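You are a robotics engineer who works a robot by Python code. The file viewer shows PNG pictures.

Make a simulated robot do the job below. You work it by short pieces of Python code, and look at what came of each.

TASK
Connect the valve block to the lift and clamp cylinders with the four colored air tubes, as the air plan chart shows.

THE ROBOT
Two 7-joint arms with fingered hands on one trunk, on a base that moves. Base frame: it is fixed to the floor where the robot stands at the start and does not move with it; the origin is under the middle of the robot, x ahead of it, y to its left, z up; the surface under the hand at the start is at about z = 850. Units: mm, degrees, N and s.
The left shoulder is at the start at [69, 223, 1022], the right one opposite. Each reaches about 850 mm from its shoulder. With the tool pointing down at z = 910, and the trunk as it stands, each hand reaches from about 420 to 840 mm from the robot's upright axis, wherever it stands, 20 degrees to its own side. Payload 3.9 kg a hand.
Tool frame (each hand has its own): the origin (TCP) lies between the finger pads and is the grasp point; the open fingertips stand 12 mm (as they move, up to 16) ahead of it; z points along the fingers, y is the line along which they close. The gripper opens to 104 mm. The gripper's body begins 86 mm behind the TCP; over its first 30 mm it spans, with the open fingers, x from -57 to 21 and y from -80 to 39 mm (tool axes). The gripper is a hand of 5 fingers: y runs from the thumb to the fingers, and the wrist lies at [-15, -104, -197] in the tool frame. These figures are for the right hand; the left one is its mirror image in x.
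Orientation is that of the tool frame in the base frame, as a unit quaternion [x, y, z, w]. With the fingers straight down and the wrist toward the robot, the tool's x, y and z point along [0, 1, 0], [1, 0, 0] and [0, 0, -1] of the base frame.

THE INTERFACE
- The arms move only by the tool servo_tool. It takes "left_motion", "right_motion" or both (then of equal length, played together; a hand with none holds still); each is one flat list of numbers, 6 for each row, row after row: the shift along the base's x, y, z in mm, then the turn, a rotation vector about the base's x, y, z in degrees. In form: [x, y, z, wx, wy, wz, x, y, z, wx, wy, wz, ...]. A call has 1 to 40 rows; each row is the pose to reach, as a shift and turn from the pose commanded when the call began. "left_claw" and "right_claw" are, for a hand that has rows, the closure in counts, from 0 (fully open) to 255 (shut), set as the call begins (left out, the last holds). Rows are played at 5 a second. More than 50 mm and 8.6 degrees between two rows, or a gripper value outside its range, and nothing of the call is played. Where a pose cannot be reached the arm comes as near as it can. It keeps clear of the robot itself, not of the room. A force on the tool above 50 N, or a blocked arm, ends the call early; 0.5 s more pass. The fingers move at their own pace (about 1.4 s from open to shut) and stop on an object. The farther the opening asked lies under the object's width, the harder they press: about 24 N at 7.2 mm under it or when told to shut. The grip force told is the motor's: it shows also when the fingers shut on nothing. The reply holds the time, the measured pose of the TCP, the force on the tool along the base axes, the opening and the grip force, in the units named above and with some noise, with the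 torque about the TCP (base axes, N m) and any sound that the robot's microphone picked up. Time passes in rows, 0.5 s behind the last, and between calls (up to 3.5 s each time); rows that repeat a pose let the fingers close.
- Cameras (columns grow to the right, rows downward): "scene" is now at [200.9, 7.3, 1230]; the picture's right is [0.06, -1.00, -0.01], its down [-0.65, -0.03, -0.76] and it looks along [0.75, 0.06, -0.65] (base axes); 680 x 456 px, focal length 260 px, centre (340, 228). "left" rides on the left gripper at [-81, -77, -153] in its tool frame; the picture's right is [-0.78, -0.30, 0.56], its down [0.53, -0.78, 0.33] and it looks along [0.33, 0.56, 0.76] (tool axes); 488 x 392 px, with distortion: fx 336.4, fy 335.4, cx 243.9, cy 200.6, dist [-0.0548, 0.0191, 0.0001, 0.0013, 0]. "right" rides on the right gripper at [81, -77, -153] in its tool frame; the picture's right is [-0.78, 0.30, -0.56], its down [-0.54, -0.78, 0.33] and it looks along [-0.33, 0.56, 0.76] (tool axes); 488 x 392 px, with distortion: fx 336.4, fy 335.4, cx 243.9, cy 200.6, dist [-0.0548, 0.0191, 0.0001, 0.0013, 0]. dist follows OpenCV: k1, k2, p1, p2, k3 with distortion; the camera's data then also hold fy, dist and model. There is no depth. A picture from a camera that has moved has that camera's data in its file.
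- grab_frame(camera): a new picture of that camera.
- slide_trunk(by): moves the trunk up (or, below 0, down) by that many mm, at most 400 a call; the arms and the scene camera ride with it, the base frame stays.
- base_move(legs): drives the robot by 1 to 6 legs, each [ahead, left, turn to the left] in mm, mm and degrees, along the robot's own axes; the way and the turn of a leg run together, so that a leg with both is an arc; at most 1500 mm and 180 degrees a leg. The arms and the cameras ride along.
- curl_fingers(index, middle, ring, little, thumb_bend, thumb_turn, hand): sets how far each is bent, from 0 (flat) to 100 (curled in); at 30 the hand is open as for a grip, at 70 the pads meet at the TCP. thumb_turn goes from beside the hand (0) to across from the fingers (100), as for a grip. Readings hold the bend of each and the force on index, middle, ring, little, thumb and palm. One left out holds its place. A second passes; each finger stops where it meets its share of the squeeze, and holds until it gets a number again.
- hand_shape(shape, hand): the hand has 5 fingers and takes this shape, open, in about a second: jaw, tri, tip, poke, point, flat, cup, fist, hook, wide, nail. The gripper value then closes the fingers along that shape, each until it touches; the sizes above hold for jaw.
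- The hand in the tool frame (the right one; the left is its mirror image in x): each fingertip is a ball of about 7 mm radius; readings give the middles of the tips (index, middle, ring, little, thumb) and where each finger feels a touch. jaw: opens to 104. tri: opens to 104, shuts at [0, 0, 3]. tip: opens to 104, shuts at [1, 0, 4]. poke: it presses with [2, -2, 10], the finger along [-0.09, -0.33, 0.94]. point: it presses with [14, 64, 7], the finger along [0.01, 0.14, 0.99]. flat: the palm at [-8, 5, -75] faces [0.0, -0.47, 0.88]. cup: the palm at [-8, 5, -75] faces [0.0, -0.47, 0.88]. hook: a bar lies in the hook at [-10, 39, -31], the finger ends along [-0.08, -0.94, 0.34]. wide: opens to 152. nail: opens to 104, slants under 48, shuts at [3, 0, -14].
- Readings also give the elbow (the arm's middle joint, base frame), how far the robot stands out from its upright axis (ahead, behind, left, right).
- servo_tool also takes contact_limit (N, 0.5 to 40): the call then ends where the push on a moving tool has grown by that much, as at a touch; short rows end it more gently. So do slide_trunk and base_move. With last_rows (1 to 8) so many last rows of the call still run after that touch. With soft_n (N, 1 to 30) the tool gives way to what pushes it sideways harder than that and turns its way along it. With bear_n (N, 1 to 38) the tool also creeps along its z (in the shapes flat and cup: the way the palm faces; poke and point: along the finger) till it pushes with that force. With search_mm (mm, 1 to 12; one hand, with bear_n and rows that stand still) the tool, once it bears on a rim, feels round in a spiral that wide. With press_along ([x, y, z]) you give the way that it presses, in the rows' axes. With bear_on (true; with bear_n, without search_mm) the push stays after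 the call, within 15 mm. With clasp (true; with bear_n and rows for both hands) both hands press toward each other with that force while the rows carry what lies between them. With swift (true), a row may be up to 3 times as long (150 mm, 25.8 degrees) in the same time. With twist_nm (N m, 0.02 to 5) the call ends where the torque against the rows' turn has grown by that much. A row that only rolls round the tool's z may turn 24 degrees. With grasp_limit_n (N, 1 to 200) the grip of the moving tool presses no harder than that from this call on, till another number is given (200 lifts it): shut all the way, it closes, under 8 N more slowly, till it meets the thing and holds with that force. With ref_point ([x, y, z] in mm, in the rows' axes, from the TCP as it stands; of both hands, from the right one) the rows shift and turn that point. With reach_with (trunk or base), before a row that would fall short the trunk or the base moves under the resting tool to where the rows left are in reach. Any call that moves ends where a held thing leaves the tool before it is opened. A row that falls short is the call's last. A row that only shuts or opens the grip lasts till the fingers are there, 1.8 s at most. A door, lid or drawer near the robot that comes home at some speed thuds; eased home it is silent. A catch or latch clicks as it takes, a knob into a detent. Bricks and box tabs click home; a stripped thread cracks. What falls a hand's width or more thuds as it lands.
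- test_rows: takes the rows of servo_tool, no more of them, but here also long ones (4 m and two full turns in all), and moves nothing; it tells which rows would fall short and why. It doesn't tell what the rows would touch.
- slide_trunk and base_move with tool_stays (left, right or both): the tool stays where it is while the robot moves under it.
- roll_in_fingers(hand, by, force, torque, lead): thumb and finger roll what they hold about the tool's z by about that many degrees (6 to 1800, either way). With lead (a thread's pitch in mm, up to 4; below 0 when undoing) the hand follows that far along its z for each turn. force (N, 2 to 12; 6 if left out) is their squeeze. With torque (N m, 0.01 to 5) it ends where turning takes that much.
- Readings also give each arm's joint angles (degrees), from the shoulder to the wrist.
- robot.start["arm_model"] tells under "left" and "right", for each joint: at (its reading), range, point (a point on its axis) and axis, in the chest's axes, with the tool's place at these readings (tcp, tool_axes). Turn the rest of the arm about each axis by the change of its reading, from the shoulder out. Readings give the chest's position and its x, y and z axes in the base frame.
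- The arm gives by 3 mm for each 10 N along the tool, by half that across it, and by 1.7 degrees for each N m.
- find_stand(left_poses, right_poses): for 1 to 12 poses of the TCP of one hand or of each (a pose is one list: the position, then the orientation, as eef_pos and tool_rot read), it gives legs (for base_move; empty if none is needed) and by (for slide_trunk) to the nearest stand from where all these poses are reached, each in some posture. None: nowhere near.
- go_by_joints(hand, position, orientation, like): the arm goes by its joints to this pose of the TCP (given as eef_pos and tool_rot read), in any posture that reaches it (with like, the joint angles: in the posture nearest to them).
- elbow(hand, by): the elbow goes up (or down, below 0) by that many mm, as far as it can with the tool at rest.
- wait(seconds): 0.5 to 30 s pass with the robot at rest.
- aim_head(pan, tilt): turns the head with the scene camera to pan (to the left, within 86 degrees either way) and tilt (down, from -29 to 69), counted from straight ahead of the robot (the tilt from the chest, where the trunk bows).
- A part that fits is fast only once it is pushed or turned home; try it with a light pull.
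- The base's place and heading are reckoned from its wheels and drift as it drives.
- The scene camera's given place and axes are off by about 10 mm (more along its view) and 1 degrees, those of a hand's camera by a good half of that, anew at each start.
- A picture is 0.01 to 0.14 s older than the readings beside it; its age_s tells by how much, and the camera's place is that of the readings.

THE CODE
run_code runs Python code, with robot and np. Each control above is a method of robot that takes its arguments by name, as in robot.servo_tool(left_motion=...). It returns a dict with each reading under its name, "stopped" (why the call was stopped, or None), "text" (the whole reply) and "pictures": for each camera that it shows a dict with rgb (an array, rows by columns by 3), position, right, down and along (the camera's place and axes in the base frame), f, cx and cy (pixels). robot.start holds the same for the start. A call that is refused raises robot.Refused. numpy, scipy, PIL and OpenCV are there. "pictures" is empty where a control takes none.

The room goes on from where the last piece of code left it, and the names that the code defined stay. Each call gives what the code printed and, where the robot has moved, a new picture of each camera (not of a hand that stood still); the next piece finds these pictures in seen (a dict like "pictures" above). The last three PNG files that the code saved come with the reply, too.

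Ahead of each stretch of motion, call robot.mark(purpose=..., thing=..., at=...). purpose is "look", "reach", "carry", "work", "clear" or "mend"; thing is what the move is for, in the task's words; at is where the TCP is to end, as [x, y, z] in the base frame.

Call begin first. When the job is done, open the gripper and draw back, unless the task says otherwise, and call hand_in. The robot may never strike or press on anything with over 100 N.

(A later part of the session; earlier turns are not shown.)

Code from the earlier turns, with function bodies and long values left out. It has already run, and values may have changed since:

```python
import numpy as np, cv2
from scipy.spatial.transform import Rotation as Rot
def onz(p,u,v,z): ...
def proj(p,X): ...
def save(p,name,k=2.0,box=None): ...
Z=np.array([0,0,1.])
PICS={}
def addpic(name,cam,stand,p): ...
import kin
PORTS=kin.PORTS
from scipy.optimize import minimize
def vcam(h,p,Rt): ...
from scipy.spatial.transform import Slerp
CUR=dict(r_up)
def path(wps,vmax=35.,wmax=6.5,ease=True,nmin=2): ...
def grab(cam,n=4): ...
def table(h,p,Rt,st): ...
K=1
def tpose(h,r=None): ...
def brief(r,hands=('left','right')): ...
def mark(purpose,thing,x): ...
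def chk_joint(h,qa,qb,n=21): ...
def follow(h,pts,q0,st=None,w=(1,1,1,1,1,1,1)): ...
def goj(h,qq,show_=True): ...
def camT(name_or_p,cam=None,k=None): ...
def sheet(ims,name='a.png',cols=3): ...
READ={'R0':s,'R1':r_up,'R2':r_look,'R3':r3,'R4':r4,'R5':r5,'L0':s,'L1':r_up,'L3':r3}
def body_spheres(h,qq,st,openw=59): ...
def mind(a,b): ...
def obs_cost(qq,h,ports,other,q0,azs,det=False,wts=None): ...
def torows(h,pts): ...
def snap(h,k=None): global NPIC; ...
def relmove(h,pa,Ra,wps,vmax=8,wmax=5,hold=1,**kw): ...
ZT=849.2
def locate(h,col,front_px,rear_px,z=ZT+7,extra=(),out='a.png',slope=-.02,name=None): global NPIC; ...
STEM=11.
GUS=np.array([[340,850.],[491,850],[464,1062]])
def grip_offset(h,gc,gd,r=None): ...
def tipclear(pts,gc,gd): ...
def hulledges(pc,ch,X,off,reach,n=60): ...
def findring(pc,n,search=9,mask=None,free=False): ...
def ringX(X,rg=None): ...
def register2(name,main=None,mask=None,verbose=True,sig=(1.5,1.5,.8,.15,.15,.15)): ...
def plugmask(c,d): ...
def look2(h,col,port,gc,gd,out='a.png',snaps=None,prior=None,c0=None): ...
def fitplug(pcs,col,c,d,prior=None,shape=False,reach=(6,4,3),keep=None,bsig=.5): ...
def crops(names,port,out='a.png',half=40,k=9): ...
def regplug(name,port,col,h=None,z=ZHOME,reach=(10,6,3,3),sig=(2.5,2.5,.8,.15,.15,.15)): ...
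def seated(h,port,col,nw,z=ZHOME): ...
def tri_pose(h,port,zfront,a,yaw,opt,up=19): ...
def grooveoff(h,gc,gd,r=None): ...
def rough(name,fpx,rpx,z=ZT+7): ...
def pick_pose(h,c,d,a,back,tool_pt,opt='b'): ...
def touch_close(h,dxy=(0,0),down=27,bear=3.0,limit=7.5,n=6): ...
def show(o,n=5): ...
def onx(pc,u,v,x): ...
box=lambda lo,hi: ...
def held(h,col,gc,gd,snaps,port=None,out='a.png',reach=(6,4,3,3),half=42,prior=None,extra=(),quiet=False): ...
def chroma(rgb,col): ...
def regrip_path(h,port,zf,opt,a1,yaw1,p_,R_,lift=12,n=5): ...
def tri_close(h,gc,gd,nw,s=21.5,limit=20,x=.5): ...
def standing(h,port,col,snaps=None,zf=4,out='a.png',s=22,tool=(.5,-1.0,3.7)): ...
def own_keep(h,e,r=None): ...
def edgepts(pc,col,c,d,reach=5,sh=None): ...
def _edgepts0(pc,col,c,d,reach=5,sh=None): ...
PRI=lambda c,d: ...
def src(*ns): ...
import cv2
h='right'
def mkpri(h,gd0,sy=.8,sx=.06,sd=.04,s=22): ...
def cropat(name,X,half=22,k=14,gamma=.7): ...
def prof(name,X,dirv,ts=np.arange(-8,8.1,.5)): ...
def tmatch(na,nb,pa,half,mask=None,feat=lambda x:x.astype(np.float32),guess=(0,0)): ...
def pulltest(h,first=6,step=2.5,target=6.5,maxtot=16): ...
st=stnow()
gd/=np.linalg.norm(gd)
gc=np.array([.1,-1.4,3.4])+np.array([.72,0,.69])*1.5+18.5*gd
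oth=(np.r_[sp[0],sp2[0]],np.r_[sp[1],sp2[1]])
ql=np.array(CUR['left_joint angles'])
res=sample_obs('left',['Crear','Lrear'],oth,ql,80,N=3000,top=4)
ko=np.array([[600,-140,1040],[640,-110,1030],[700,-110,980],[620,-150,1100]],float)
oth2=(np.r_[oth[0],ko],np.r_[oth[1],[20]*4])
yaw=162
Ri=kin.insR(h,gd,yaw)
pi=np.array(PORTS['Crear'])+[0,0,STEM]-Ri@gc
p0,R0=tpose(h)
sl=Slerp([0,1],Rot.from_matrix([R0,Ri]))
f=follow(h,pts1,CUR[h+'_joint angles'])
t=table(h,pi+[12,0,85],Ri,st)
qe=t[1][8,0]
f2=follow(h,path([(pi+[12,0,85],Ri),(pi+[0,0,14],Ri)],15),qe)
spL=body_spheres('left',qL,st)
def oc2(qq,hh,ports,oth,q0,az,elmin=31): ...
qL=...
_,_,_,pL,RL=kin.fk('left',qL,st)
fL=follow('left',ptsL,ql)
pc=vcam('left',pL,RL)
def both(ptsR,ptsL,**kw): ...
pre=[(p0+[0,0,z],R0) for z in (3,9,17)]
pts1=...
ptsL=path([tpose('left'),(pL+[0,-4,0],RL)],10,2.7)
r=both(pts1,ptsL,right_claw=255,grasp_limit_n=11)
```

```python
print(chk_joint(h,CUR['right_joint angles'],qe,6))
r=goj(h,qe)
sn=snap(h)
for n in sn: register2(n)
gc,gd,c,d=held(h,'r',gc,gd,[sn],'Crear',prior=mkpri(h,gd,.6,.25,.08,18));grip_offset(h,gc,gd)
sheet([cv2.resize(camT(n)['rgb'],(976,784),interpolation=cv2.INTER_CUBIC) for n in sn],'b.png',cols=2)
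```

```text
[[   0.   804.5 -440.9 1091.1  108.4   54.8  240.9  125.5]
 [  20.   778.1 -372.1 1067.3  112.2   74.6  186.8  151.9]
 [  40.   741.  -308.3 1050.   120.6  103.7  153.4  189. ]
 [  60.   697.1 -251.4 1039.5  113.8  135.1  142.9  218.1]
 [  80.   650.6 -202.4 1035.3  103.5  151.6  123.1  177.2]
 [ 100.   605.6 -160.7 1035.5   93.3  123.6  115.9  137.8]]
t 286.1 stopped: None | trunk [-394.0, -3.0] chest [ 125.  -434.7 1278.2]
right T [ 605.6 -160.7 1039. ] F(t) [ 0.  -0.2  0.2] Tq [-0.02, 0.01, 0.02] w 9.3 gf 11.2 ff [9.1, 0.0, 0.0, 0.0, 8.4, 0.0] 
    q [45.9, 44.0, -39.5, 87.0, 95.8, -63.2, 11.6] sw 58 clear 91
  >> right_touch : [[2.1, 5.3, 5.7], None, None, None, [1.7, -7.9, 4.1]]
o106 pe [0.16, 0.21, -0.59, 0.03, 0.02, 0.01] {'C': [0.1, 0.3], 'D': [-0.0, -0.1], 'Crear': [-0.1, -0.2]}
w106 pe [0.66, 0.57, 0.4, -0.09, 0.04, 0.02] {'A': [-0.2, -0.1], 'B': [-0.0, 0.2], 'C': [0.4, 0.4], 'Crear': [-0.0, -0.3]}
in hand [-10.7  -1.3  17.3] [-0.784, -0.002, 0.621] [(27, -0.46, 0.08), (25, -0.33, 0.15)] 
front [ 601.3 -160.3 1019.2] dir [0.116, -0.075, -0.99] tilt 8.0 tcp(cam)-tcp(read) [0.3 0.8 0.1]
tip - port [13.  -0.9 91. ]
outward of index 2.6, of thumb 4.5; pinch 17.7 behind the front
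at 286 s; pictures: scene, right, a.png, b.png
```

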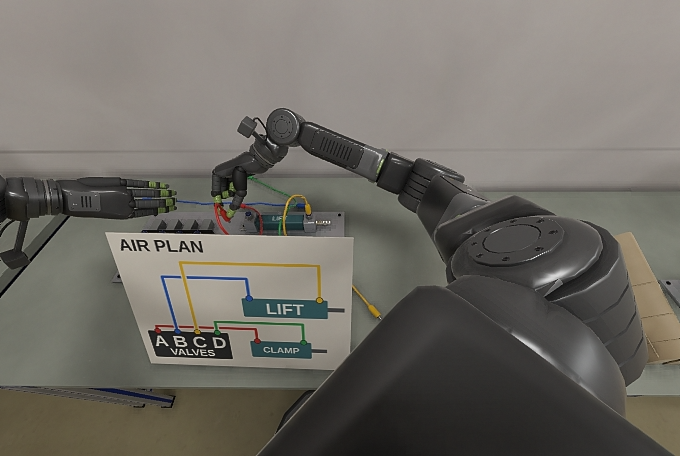

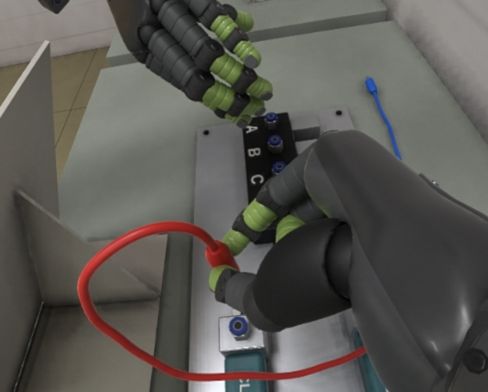

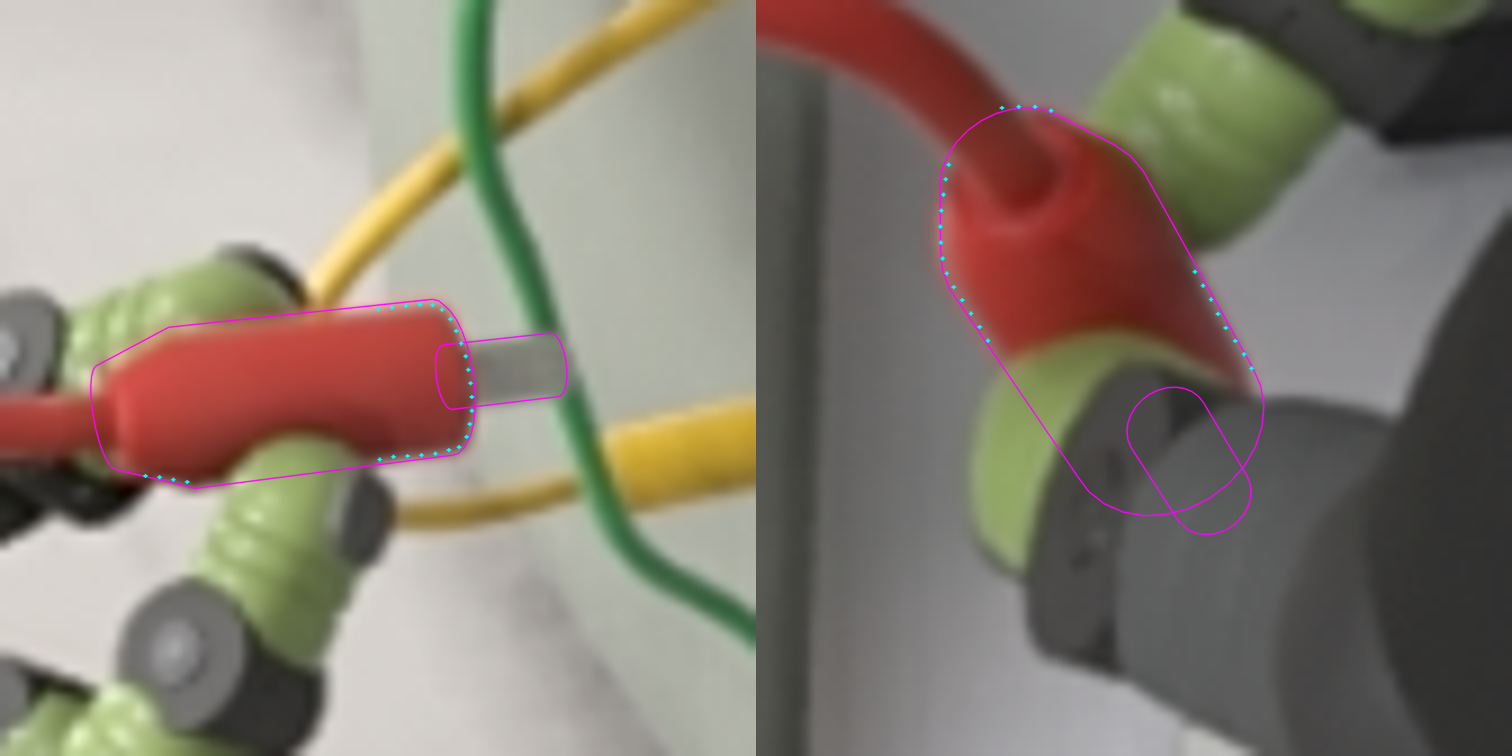

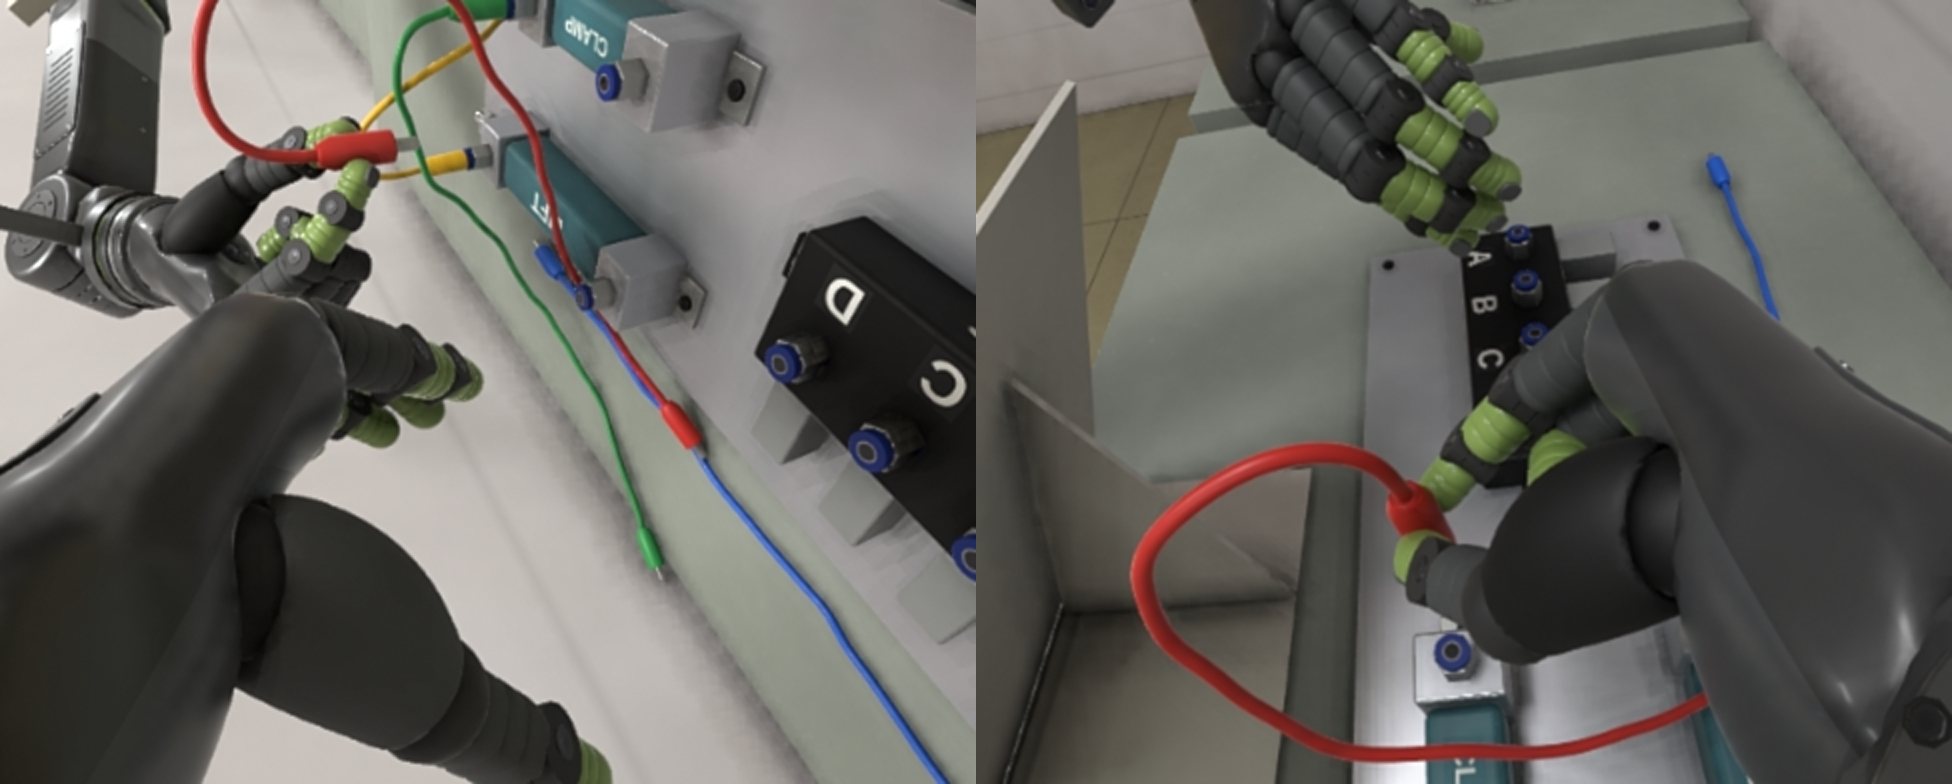

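```python
def descend(h,c,d,port,gap,vmax=18,wmax=3,fix=1.0,**kw):
    p_,R_=tpose(h);tip=c+STEM*d;ax_=np.cross(d,-Z);rv=ax_/max(np.linalg.norm(ax_),1e-9)*np.arccos(-d[2])*fix;dR=Rot.from_rotvec(rv).as_matrix()
    tgt=np.array(PORTS[port])+[0,0,gap];pe=tgt+dR@(p_-tip);dz=p_[2]-pe[2]
    w=[(pe+[0,0,dz*.3],dR@R_),(pe,dR@R_)] if dz>20 else [(pe,dR@R_)]
    print(follow(h,path([(p_,R_)]+w,vmax,wmax),CUR[h+'_joint angles'])[-1])
    return relmove(h,p_,R_,w,vmax=vmax,wmax=wmax,hold=1,**kw)
r=descend(h,c,d,'Crear',7)
gc,gd,c,d=look2(h,'r','Crear',gc,gd,prior=mkpri(h,gd,.6,.25,.08,18))
```

```text
[ 36.   38.7 -37.   76.3 103.5 -58.5  -4.8  56.1  80.2 117.7  41.5]
t 288.6 stopped: stopped in row 8 (right hand): the held thing left the tool; the commanded pose is now the measured one | trunk [-394.0, -3.0] chest [ 124.9 -434.  1279.7]
right T [ 596.5 -161.4  957.9] F(t) [-0.1  0.1  0.1] Tq [-0.01, -0.02, 0.01] w 0.0 gf 0.9 ff [0.1, 0.1, 0.1, 0.0, 0.1, 0.0] 
    q [36.2, 39.4, -37.3, 77.3, 103.7, -58.5, -4.0] sw 57 clear 82
  >> right joints allow a turn about the tool's z of : [150.0, -60.0]
  >> heard : thud
  >> stopped in row 8 (right hand) : the held thing left the tool; the commanded pose is now the measured one
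!! main port not found in w107
o107 pe [0.09, 0.26, -0.81, 0.05, 0.02, 0.02] {'C': [0.1, 0.3], 'D': [-0.0, -0.0], 'Crear': [-0.0, -0.0]}
w107 pe [0.48, 0.58, -0.04, -0.02, 0.02, -0.0] {'B': [-0.1, -0.1], 'C': [-0.1, -0.1], 'D': [0.2, 0.2]}
!! main port not found in w107
in hand [-18.6  -2.3   8.1] [-0.964, -0.007, 0.265] [(6, 0.08, 0.55), (9, -0.51, 0.52)] 
front [ 600.3 -165.4  936.4] dir [0.367, -0.136, -0.92] tilt 23.1 tcp(cam)-tcp(read) [-0.3 -0.1 -1.9]
tip - port [14.8 -6.7  9. ]
outward of index -1.9, of thumb -0.1; pinch 19.6 behind the front
at 289 s; pictures: scene, right, a.png
```

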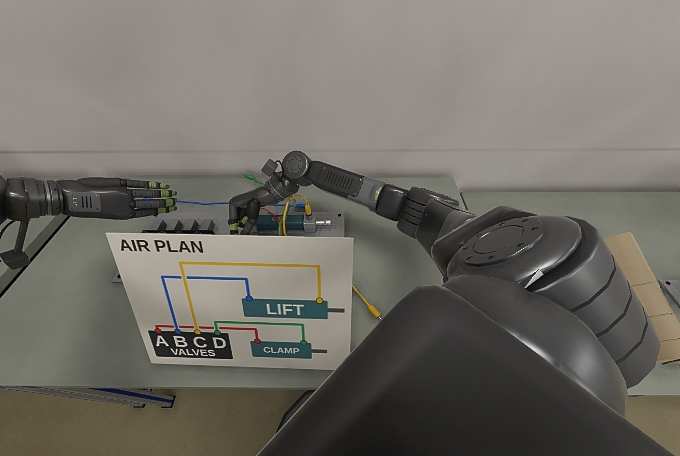

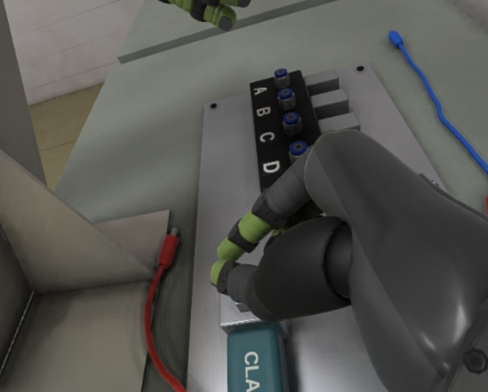

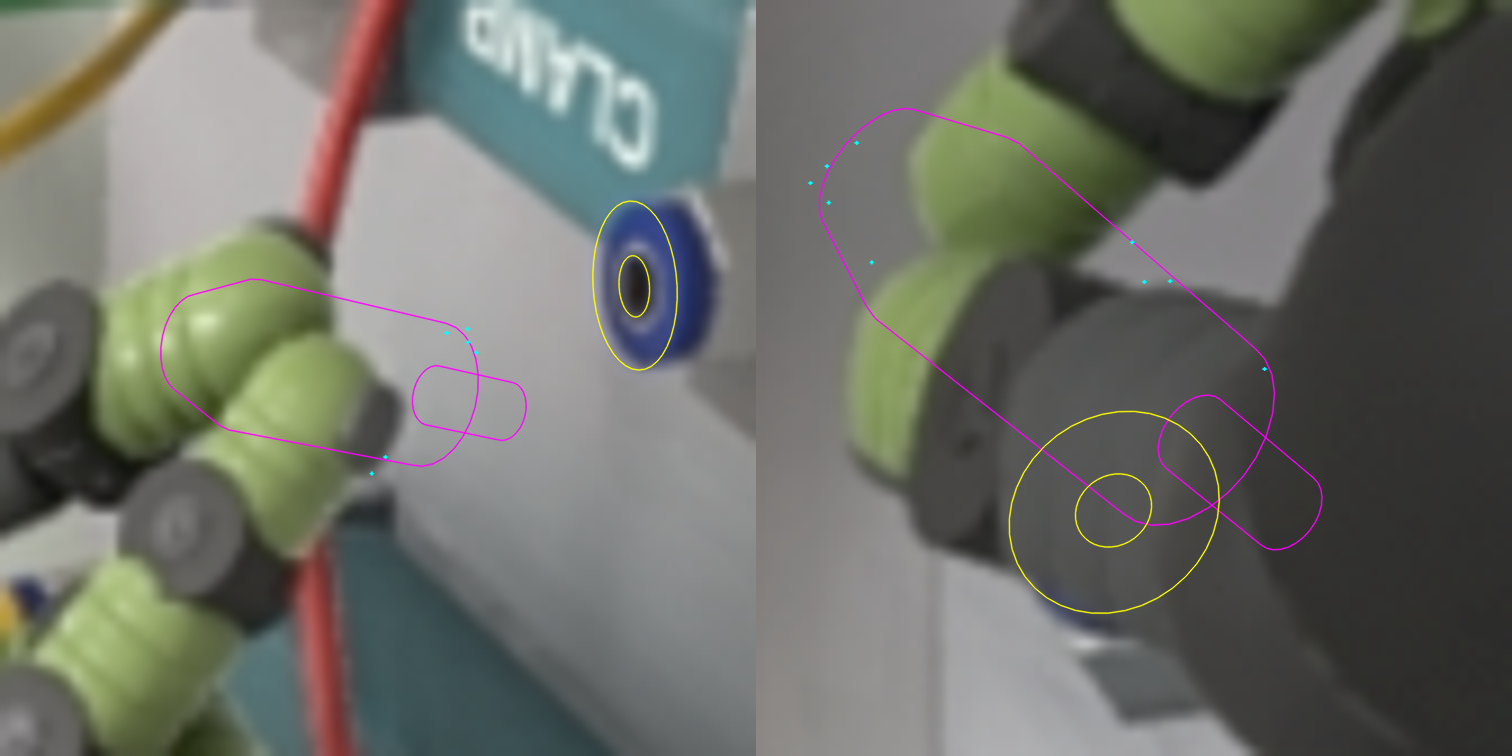

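```python
MISHAP=['green dropped twice','red dropped once (about 10 cm, onto the chart foot plate)']
nw='w107';pw=camT(nw)
save(pw,'b.png',5,box=(90,180,290,392)) if False else None
im=cv2.resize(pw['rgb'][180:392,90:290],None,fx=5,fy=5,interpolation=cv2.INTER_CUBIC);sheet([(255*(im/255.)**.7).astype(np.uint8)],'b.png')
for z in (856.2,859,862):
    c,d,_=locate(h,'r',(172,238),(163,265),z=z,name=nw)
for px in ((170,211),(140,390),(155,272),(153,283),(75,222),(35,292)): print(px,onz(pw,*px,ZT),onz(pw,*px,ZT+4))
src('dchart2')
```

```text
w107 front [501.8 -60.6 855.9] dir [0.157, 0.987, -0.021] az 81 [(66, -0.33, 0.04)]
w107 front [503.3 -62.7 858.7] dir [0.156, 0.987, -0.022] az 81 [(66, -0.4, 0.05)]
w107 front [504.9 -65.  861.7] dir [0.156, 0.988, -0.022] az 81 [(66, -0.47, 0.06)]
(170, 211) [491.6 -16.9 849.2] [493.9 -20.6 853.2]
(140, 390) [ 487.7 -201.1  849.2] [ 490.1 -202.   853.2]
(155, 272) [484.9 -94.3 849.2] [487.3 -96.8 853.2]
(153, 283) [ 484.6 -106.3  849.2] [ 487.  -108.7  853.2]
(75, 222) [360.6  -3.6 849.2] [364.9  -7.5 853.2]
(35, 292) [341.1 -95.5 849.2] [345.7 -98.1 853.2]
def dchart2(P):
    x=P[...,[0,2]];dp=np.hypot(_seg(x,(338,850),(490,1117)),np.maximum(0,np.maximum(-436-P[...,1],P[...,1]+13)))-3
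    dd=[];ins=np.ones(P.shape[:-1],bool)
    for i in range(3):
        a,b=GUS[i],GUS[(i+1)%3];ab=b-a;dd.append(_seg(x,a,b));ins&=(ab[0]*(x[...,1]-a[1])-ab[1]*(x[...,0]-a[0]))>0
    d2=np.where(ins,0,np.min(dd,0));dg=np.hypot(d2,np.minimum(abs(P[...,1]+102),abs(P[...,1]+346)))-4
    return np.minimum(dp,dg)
at 289 s; pictures: b.png, a.png
```

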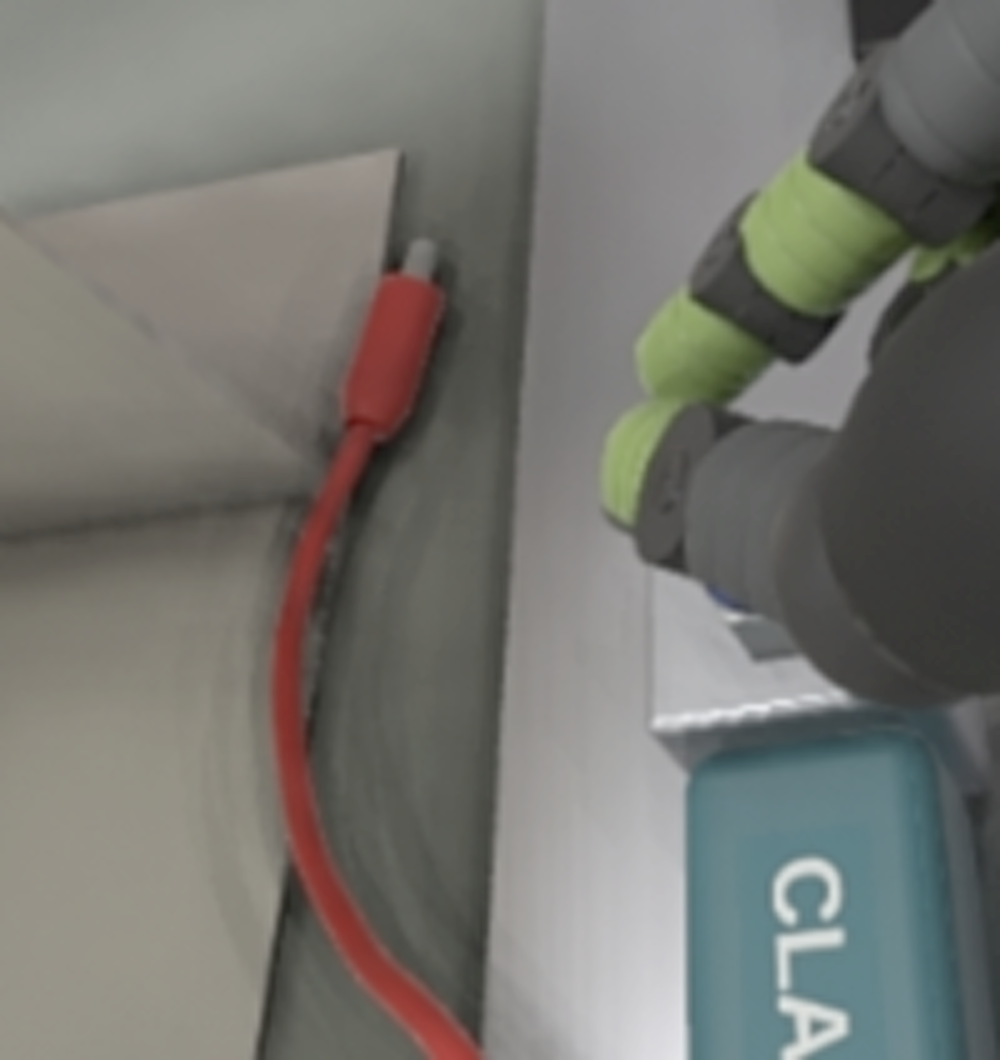

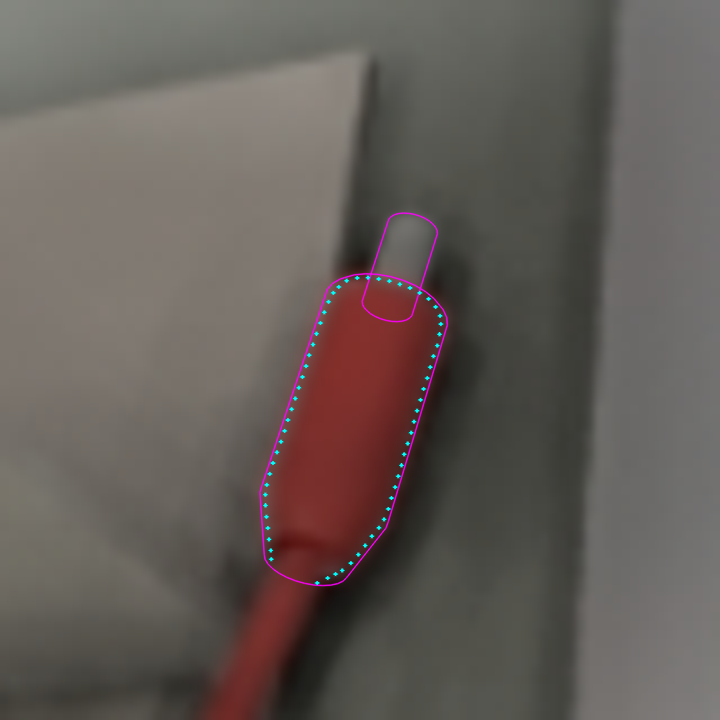

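```python
ns=[n for n in READ if n[0]=='w' and READ[n]['right_shape']=='nail']
for n in ns:
    r_=READ[n];print(n,r_['time_s'],r_['right_gripper_width'],r_['right_gripper_force'],r_['right_fingertips'][0],r_['right_fingertips'][4],r_.get('right_touch'),tpose(h,r_)[0],tpose(h,r_)[1][:,2].round(2),r_['right_bend'])
def cr(n,X,half,k):
    return cropat(n,X,half,k,.8)
ims=[]
for n in ns:
    if READ[n]['right_gripper_force']>2:
        X=tpose(h,READ[n])[0]
        if 'o'+n[1:] in PICS: ims.append(cr('o'+n[1:],X,40,6))
        ims.append(cr(n,X,60,4))
sheet(ims[:12],'a.png',cols=4)
```

```text
w67 177.6 92.0 0.1 [-0.6, 58.3, 1.6] [0.2, -59.5, 0.8] None [ 867.1 -477.   913.1] [ 0.6  0.  -0.8] [30.0, 93.0, 95.0, 96.0, 34.0, 97.0]
w68 186.4 30.6 0.1 [1.7, 22.1, -14.1] [2.1, -22.3, -15.4] None [ 896.6 -477.3  870.8] [ 0.6  0.  -0.8] [70.0, 93.0, 95.0, 96.0, 50.0, 100.0]
w69 191.6 8.1 7.5 [3.3, 9.7, -13.0] [1.4, -13.7, -14.5] [[0.7, 4.8, -8.3], None, None, None, [-0.3, -8.8, -9.9]] [ 897.8 -478.9  849.1] [ 0.6  0.  -0.8] [74.0, 100.0, 100.0, 100.0, 50.0, 100.0]
w70 197.1 7.3 4.8 [3.3, 9.7, -13.0] [2.9, -14.0, -15.0] [[0.5, 4.6, -10.4], None, None, None, [0.7, -8.1, -11.2]] [ 710.9 -310.   944.1] [-0.4  0.7 -0.7] [74.0, 100.0, 100.0, 100.0, 50.0, 100.0]
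w72 200.5 7.4 6.3 [3.3, 9.7, -13.0] [2.9, -14.0, -15.0] [[0.4, 4.8, -10.2], None, None, None, [1.0, -7.7, -11.3]] [ 705.  -310.2  952.3] [-0.8  0.7  0. ] [74.0, 100.0, 100.0, 100.0, 50.0, 100.0]
w74 201.7 7.3 6.1 [3.3, 9.7, -13.0] [2.3, -13.6, -14.8] [[0.3, 4.4, -8.5], None, None, None, [2.3, -8.0, -11.4]] [ 701.1 -307.7  944.3] [-0.8  0.6  0. ] [74.0, 100.0, 100.0, 100.0, 50.0, 100.0]
w75 203.6 6.4 11.7 [4.2, 8.8, -12.4] [2.3, -13.6, -14.8] [[-0.1, 3.6, -9.1], None, None, None, [2.2, -8.1, -10.2]] [ 701.8 -309.7  942.1] [-0.8  0.6  0. ] [75.0, 100.0, 100.0, 100.0, 50.0, 100.0]
w76 206.1 7.1 3.4 [4.2, 8.8, -12.4] [3.2, -13.9, -15.3] [[0.9, 4.0, -9.7], None, None, None, [1.2, -8.3, -10.5]] [ 704.9 -311.5  940.4] [-0.8  0.6  0. ] [75.0, 98.0, 100.0, 100.0, 50.0, 100.0]
w77 207.9 5.3 16.3 [3.4, 9.5, -12.9] [3.1, -14.3, -14.7] [[0.3, 3.9, -8.0], None, None, None, [0.7, -8.8, -8.8]] [ 705.3 -312.1  933.4] [-0.8  0.6  0. ] [74.0, 100.0, 100.0, 100.0, 50.0, 100.0]
at 289 s; pictures: a.png
```

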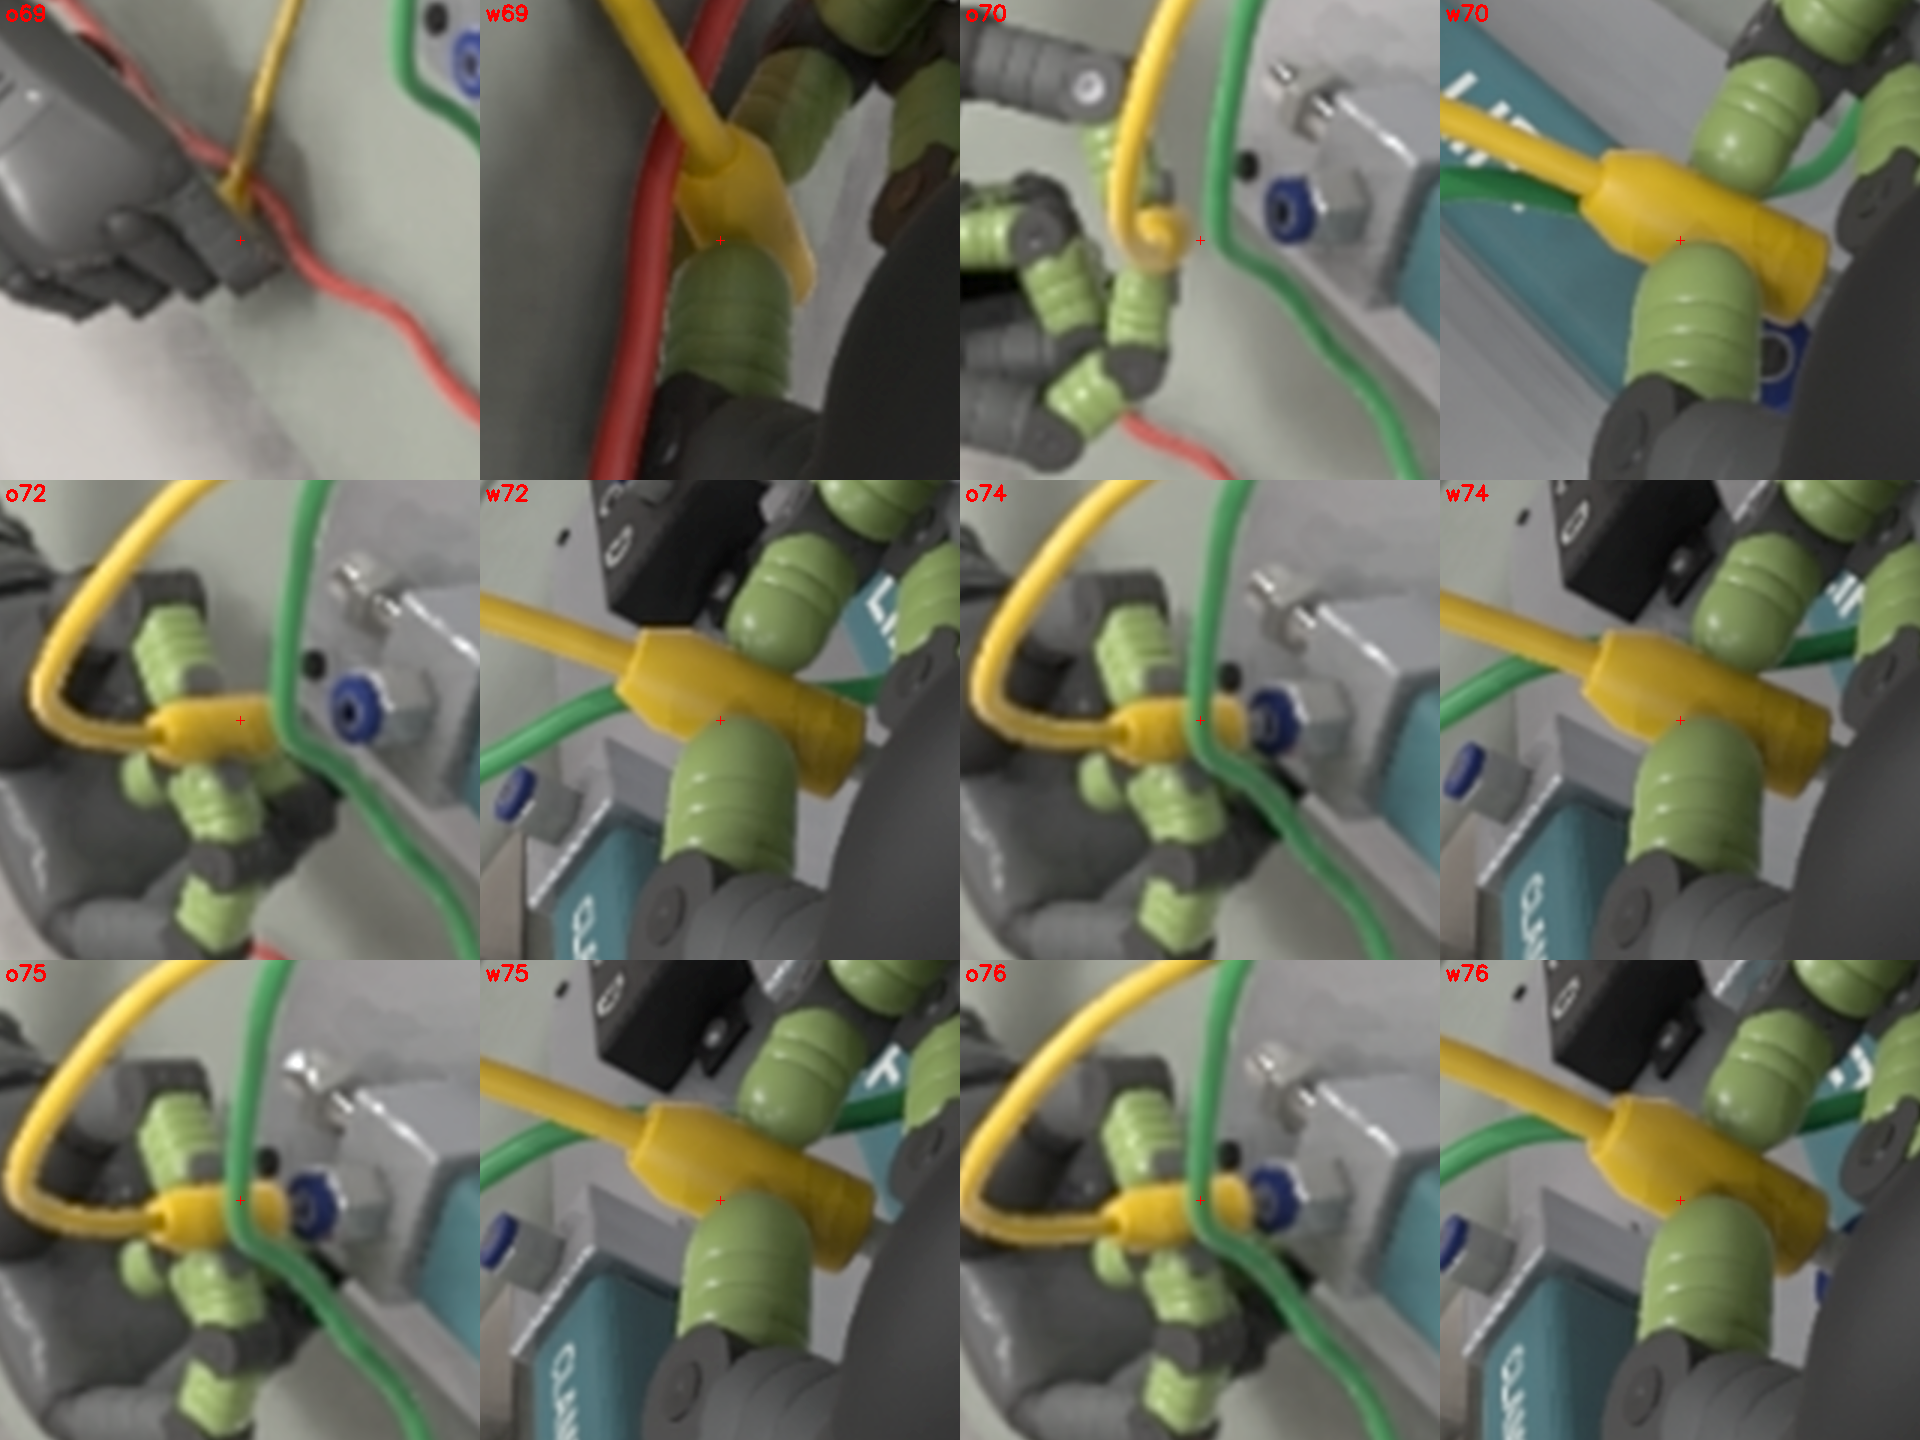

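```python
print(kin.HS);print(GUS,kin.BOX)
c,d,_=locate(h,'r',(172,238),(163,265),z=856.2,name='w107');cR,dR_=c.copy(),d.copy()
for a in (0,5,10,15,20,25,30,40):
    ptcp,Rp,pinch=pick_pose(h,c,d,a,17,[.5,-1,4]);P,rr=kin.hpts(h,ptcp,Rp);dd=kin.dbig(P)-rr;dl=kin.dlow(P)-rr
    b_=kin.best(h,ptcp,Rp,st,branch=0)
    print(a,'big %.0f (%d) low %.0f (%d)'%(dd.min(),dd.argmin(),dl.min(),dl.argmin()),None if b_ is None else (round(b_[0]),round(b_[1]),b_[3],b_[4].round()))
```

```text
[[ -15.  -104.  -197.    48. ]
 [ -15.   -75.  -158.    42. ]
 [ -17.   -45.  -125.    40. ]
 [  -2.   -15.  -105.    24. ]
 [ -34.   -15.  -105.    24. ]
 [   5.    18.   -88.    17. ]
 [ -14.    18.   -88.    17. ]
 [ -30.    18.   -88.    17. ]
 [ -43.    14.   -90.    15. ]
 [   3.    42.   -45.    11. ]
 [   0.   -52.   -95.    22. ]
 [   0.   -42.   -45.    13. ]
 [ -42.    14.   -55.    11. ]
 [ -10.     8.   -32.     9. ]
 [  81.   -77.  -153.    25. ]
 [  45.   -77.  -153.    18. ]
 [ -42.    13.4  -44.     9.5]
 [ -40.     4.   -46.     7.5]
 [ -38.    -5.3  -47.7    8. ]
 [ -36.    -6.   -68.     7. ]
 [ -28.    25.6  -33.     9.5]
 [ -27.    10.   -35.     8. ]
 [ -25.5   -4.2  -37.5    8. ]
 [ -11.    28.   -30.     9.5]
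 [ -10.    -1.   -33.     8. ]
 [ -44.    18.   -62.     9.5]
 [ -46.    21.   -80.    11. ]]
[[ 340.  850.]
 [ 491.  850.]
 [ 464. 1062.]] [([527, -416, 848], [771, 182, 859]), ([601, -49, 850], [706, 154, 893]), ([691, -336, 850], [731, -127, 899]), ([567, -291, 850], [614, -139, 903]), ([702, -389, 868], [723, -336, 889]), ([582, -339, 868], [601, -291, 894])]
w107 front [501.8 -60.6 855.9] dir [0.157, 0.987, -0.021] az 81 [(66, -0.33, 0.04)]
0 big 2 (5) low 32 (23) (24, 24, np.float64(120.0), array([  79.,    3., -124.,   39.,  152.,  -68., -111.]))
5 big -6 (5) low 33 (23) (36, 36, np.float64(120.0), array([  81.,    7., -124.,   48.,  152.,  -60., -113.]))
10 big -14 (5) low 33 (11) (43, 43, np.float64(112.5), array([  79.,   12., -117.,   55.,  144.,  -55., -112.]))
15 big -21 (5) low 32 (11) (47, 47, np.float64(112.5), array([  80.,   16., -118.,   61.,  144.,  -48., -115.]))
20 big -13 (5) low 30 (11) (49, 49, np.float64(112.5), array([  80.,   19., -118.,   66.,  145.,  -42., -119.]))
25 big -19 (6) low 29 (11) (50, 50, np.float64(112.5), array([  80.,   21., -118.,   70.,  147.,  -37., -124.]))
30 big -16 (6) low 25 (10) (49, 49, np.float64(105.0), array([  75.,   25., -111.,   73.,  138.,  -34., -123.]))
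40 big -16 (8) low 3 (14) (51, 52, np.float64(105.0), array([  73.,   29., -111.,   78.,  147.,  -26., -140.]))
at 289 s; pictures: a.png
```

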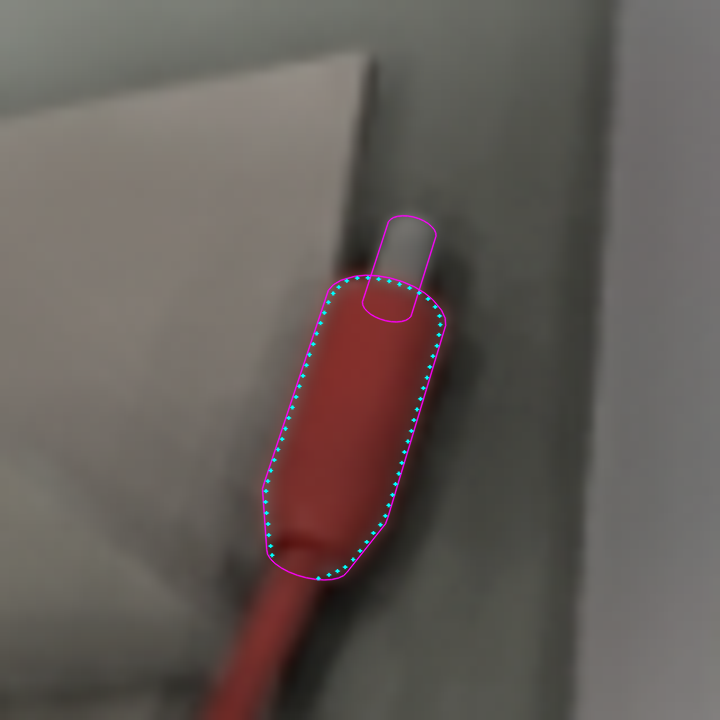

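```python
ps=grab('scene',6);addpic('s108','scene',K,ps)
im0=cv2.resize(camT('o107')['rgb'],None,fx=2.4,fy=2.4,interpolation=cv2.INTER_CUBIC)
sheet([im0],'a.png')
im=cv2.resize(ps['rgb'][150:260,120:360],None,fx=6,fy=6,interpolation=cv2.INTER_CUBIC);sheet([im],'b.png')
```

```text
at 289 s; pictures: a.png, b.png
```

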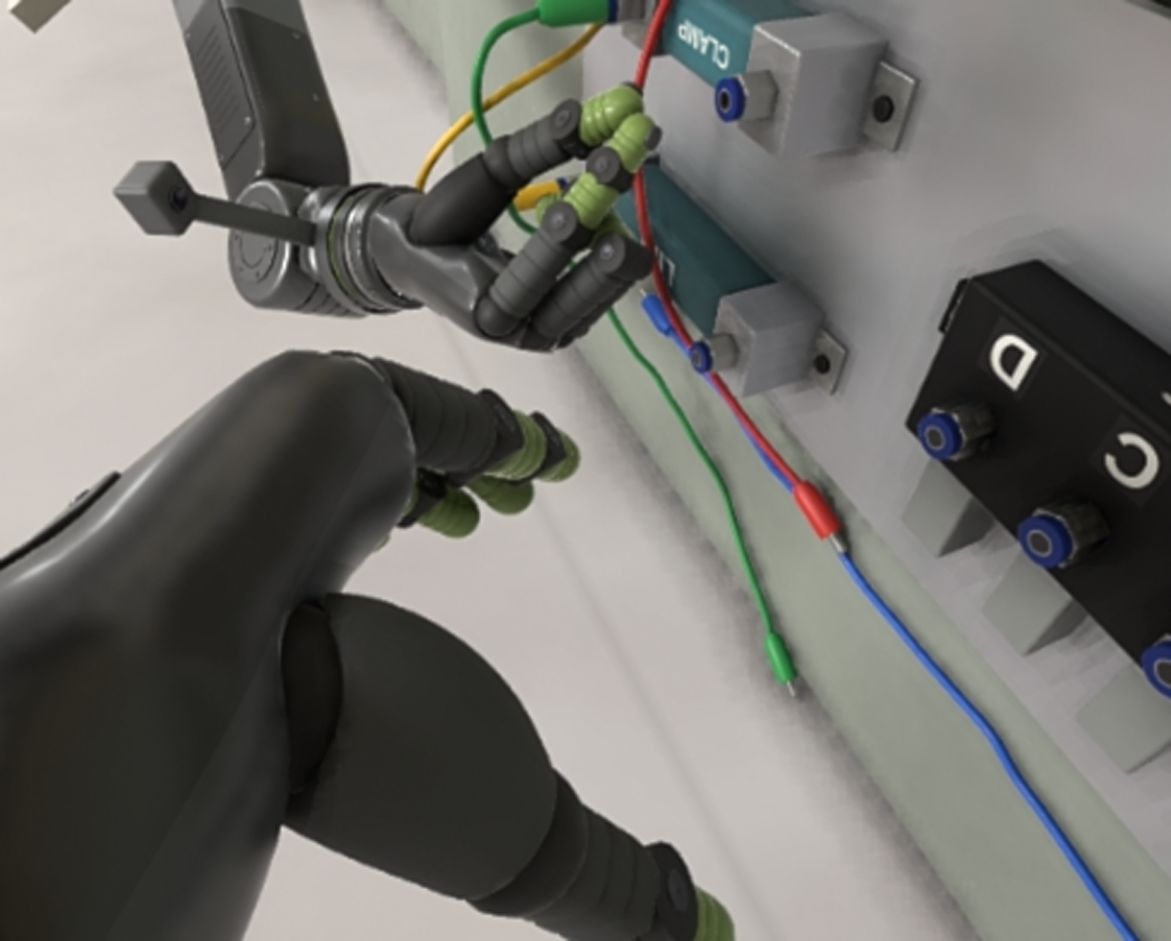

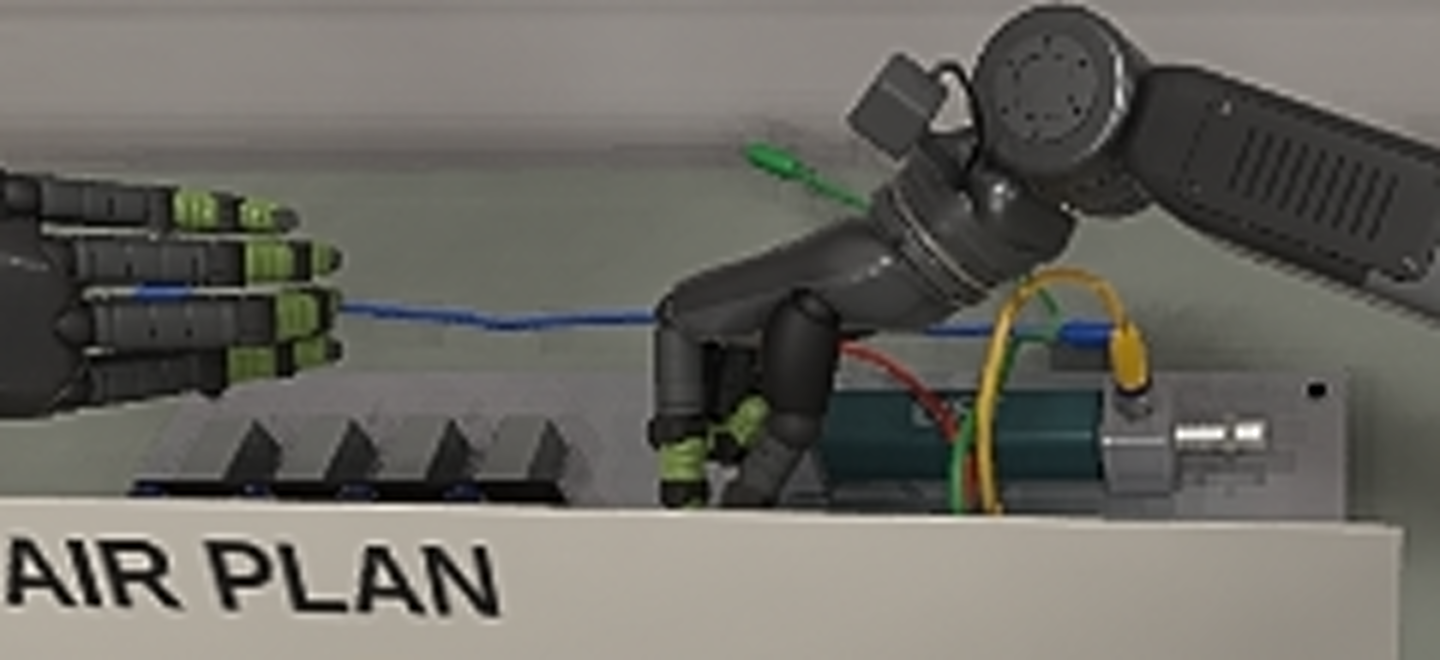

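```python
po=camT('o107');k=2.4
out=[]
for col,fp,rp,zs in (('r',(829,531),(802,486),(856.2,860,864)),('g',(787,678),(772,637),(856.2,)),('b',(650,299),(667,331),(856.2,))):
    for z in zs:
        c,d,_=locate(h,col,np.array(fp)/k,np.array(rp)/k,z=z,name='o107',out=f'p{col}.png')
for px,z in (((664,3),897),((652,35),897),((640,85),897),((640,185),897),((650,245),897),((668,305),893),((690,345),880),((730,400),866),((790,478),860)):
    print(px,onz(po,px[0]/k,px[1]/k,z))
for px in ((848,560),(900,635),(990,735),(1020,790),(1130,938)): print('blue',onz(po,px[0]/k,px[1]/k,852))
for px in ((950,700),(1100,860),(780,430)): print('plate edge?',onz(po,px[0]/k,px[1]/k,858))
```

```text
o107 front [800.5 -83.4 856. ] dir [0.183, 0.983, -0.019] az 79 [(67, -0.37, 0.06)]
o107 front [795.  -80.4 859.8] dir [0.182, 0.983, -0.019] az 79 [(67, -0.45, 0.06)]
o107 front [789.3 -77.3 863.8] dir [0.181, 0.983, -0.019] az 80 [(67, -0.54, 0.07)]
o107 front [944.7 -67.1 855.9] dir [0.53, 0.848, -0.023] az 58 [(67, -0.5, 0.08)]
o107 front [ 796.4 -299.1  855.9] dir [-0.089, -0.996, -0.02] az -95 [(38, -0.24, 0.03)]
(664, 3) [ 584.9 -246.7  897. ]
(652, 35) [ 601.6 -255.   897. ]
(640, 85) [ 628.1 -262.5  897. ]
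(640, 185) [ 677.8 -253.2  897. ]
(650, 245) [ 704.7 -236.   897. ]
(668, 305) [ 732.5 -215.9  893. ]
(690, 345) [ 758.4 -206.9  880. ]
(730, 400) [ 781.6 -177.3  866. ]
(790, 478) [ 792.  -118.7  860. ]
blue [808.7 -67.2 852. ]
blue [813.5 -19.8 852. ]
blue [805.7  42.8 852. ]
blue [813.8  67.8 852. ]
blue [816.6 134.2 852. ]
plate edge? [805.1  21.3 858. ]
plate edge? [790.6 105.6 858. ]
plate edge? [ 773.7 -139.1  858. ]
at 289 s; pictures: pr.png, pg.png, pb.png
```

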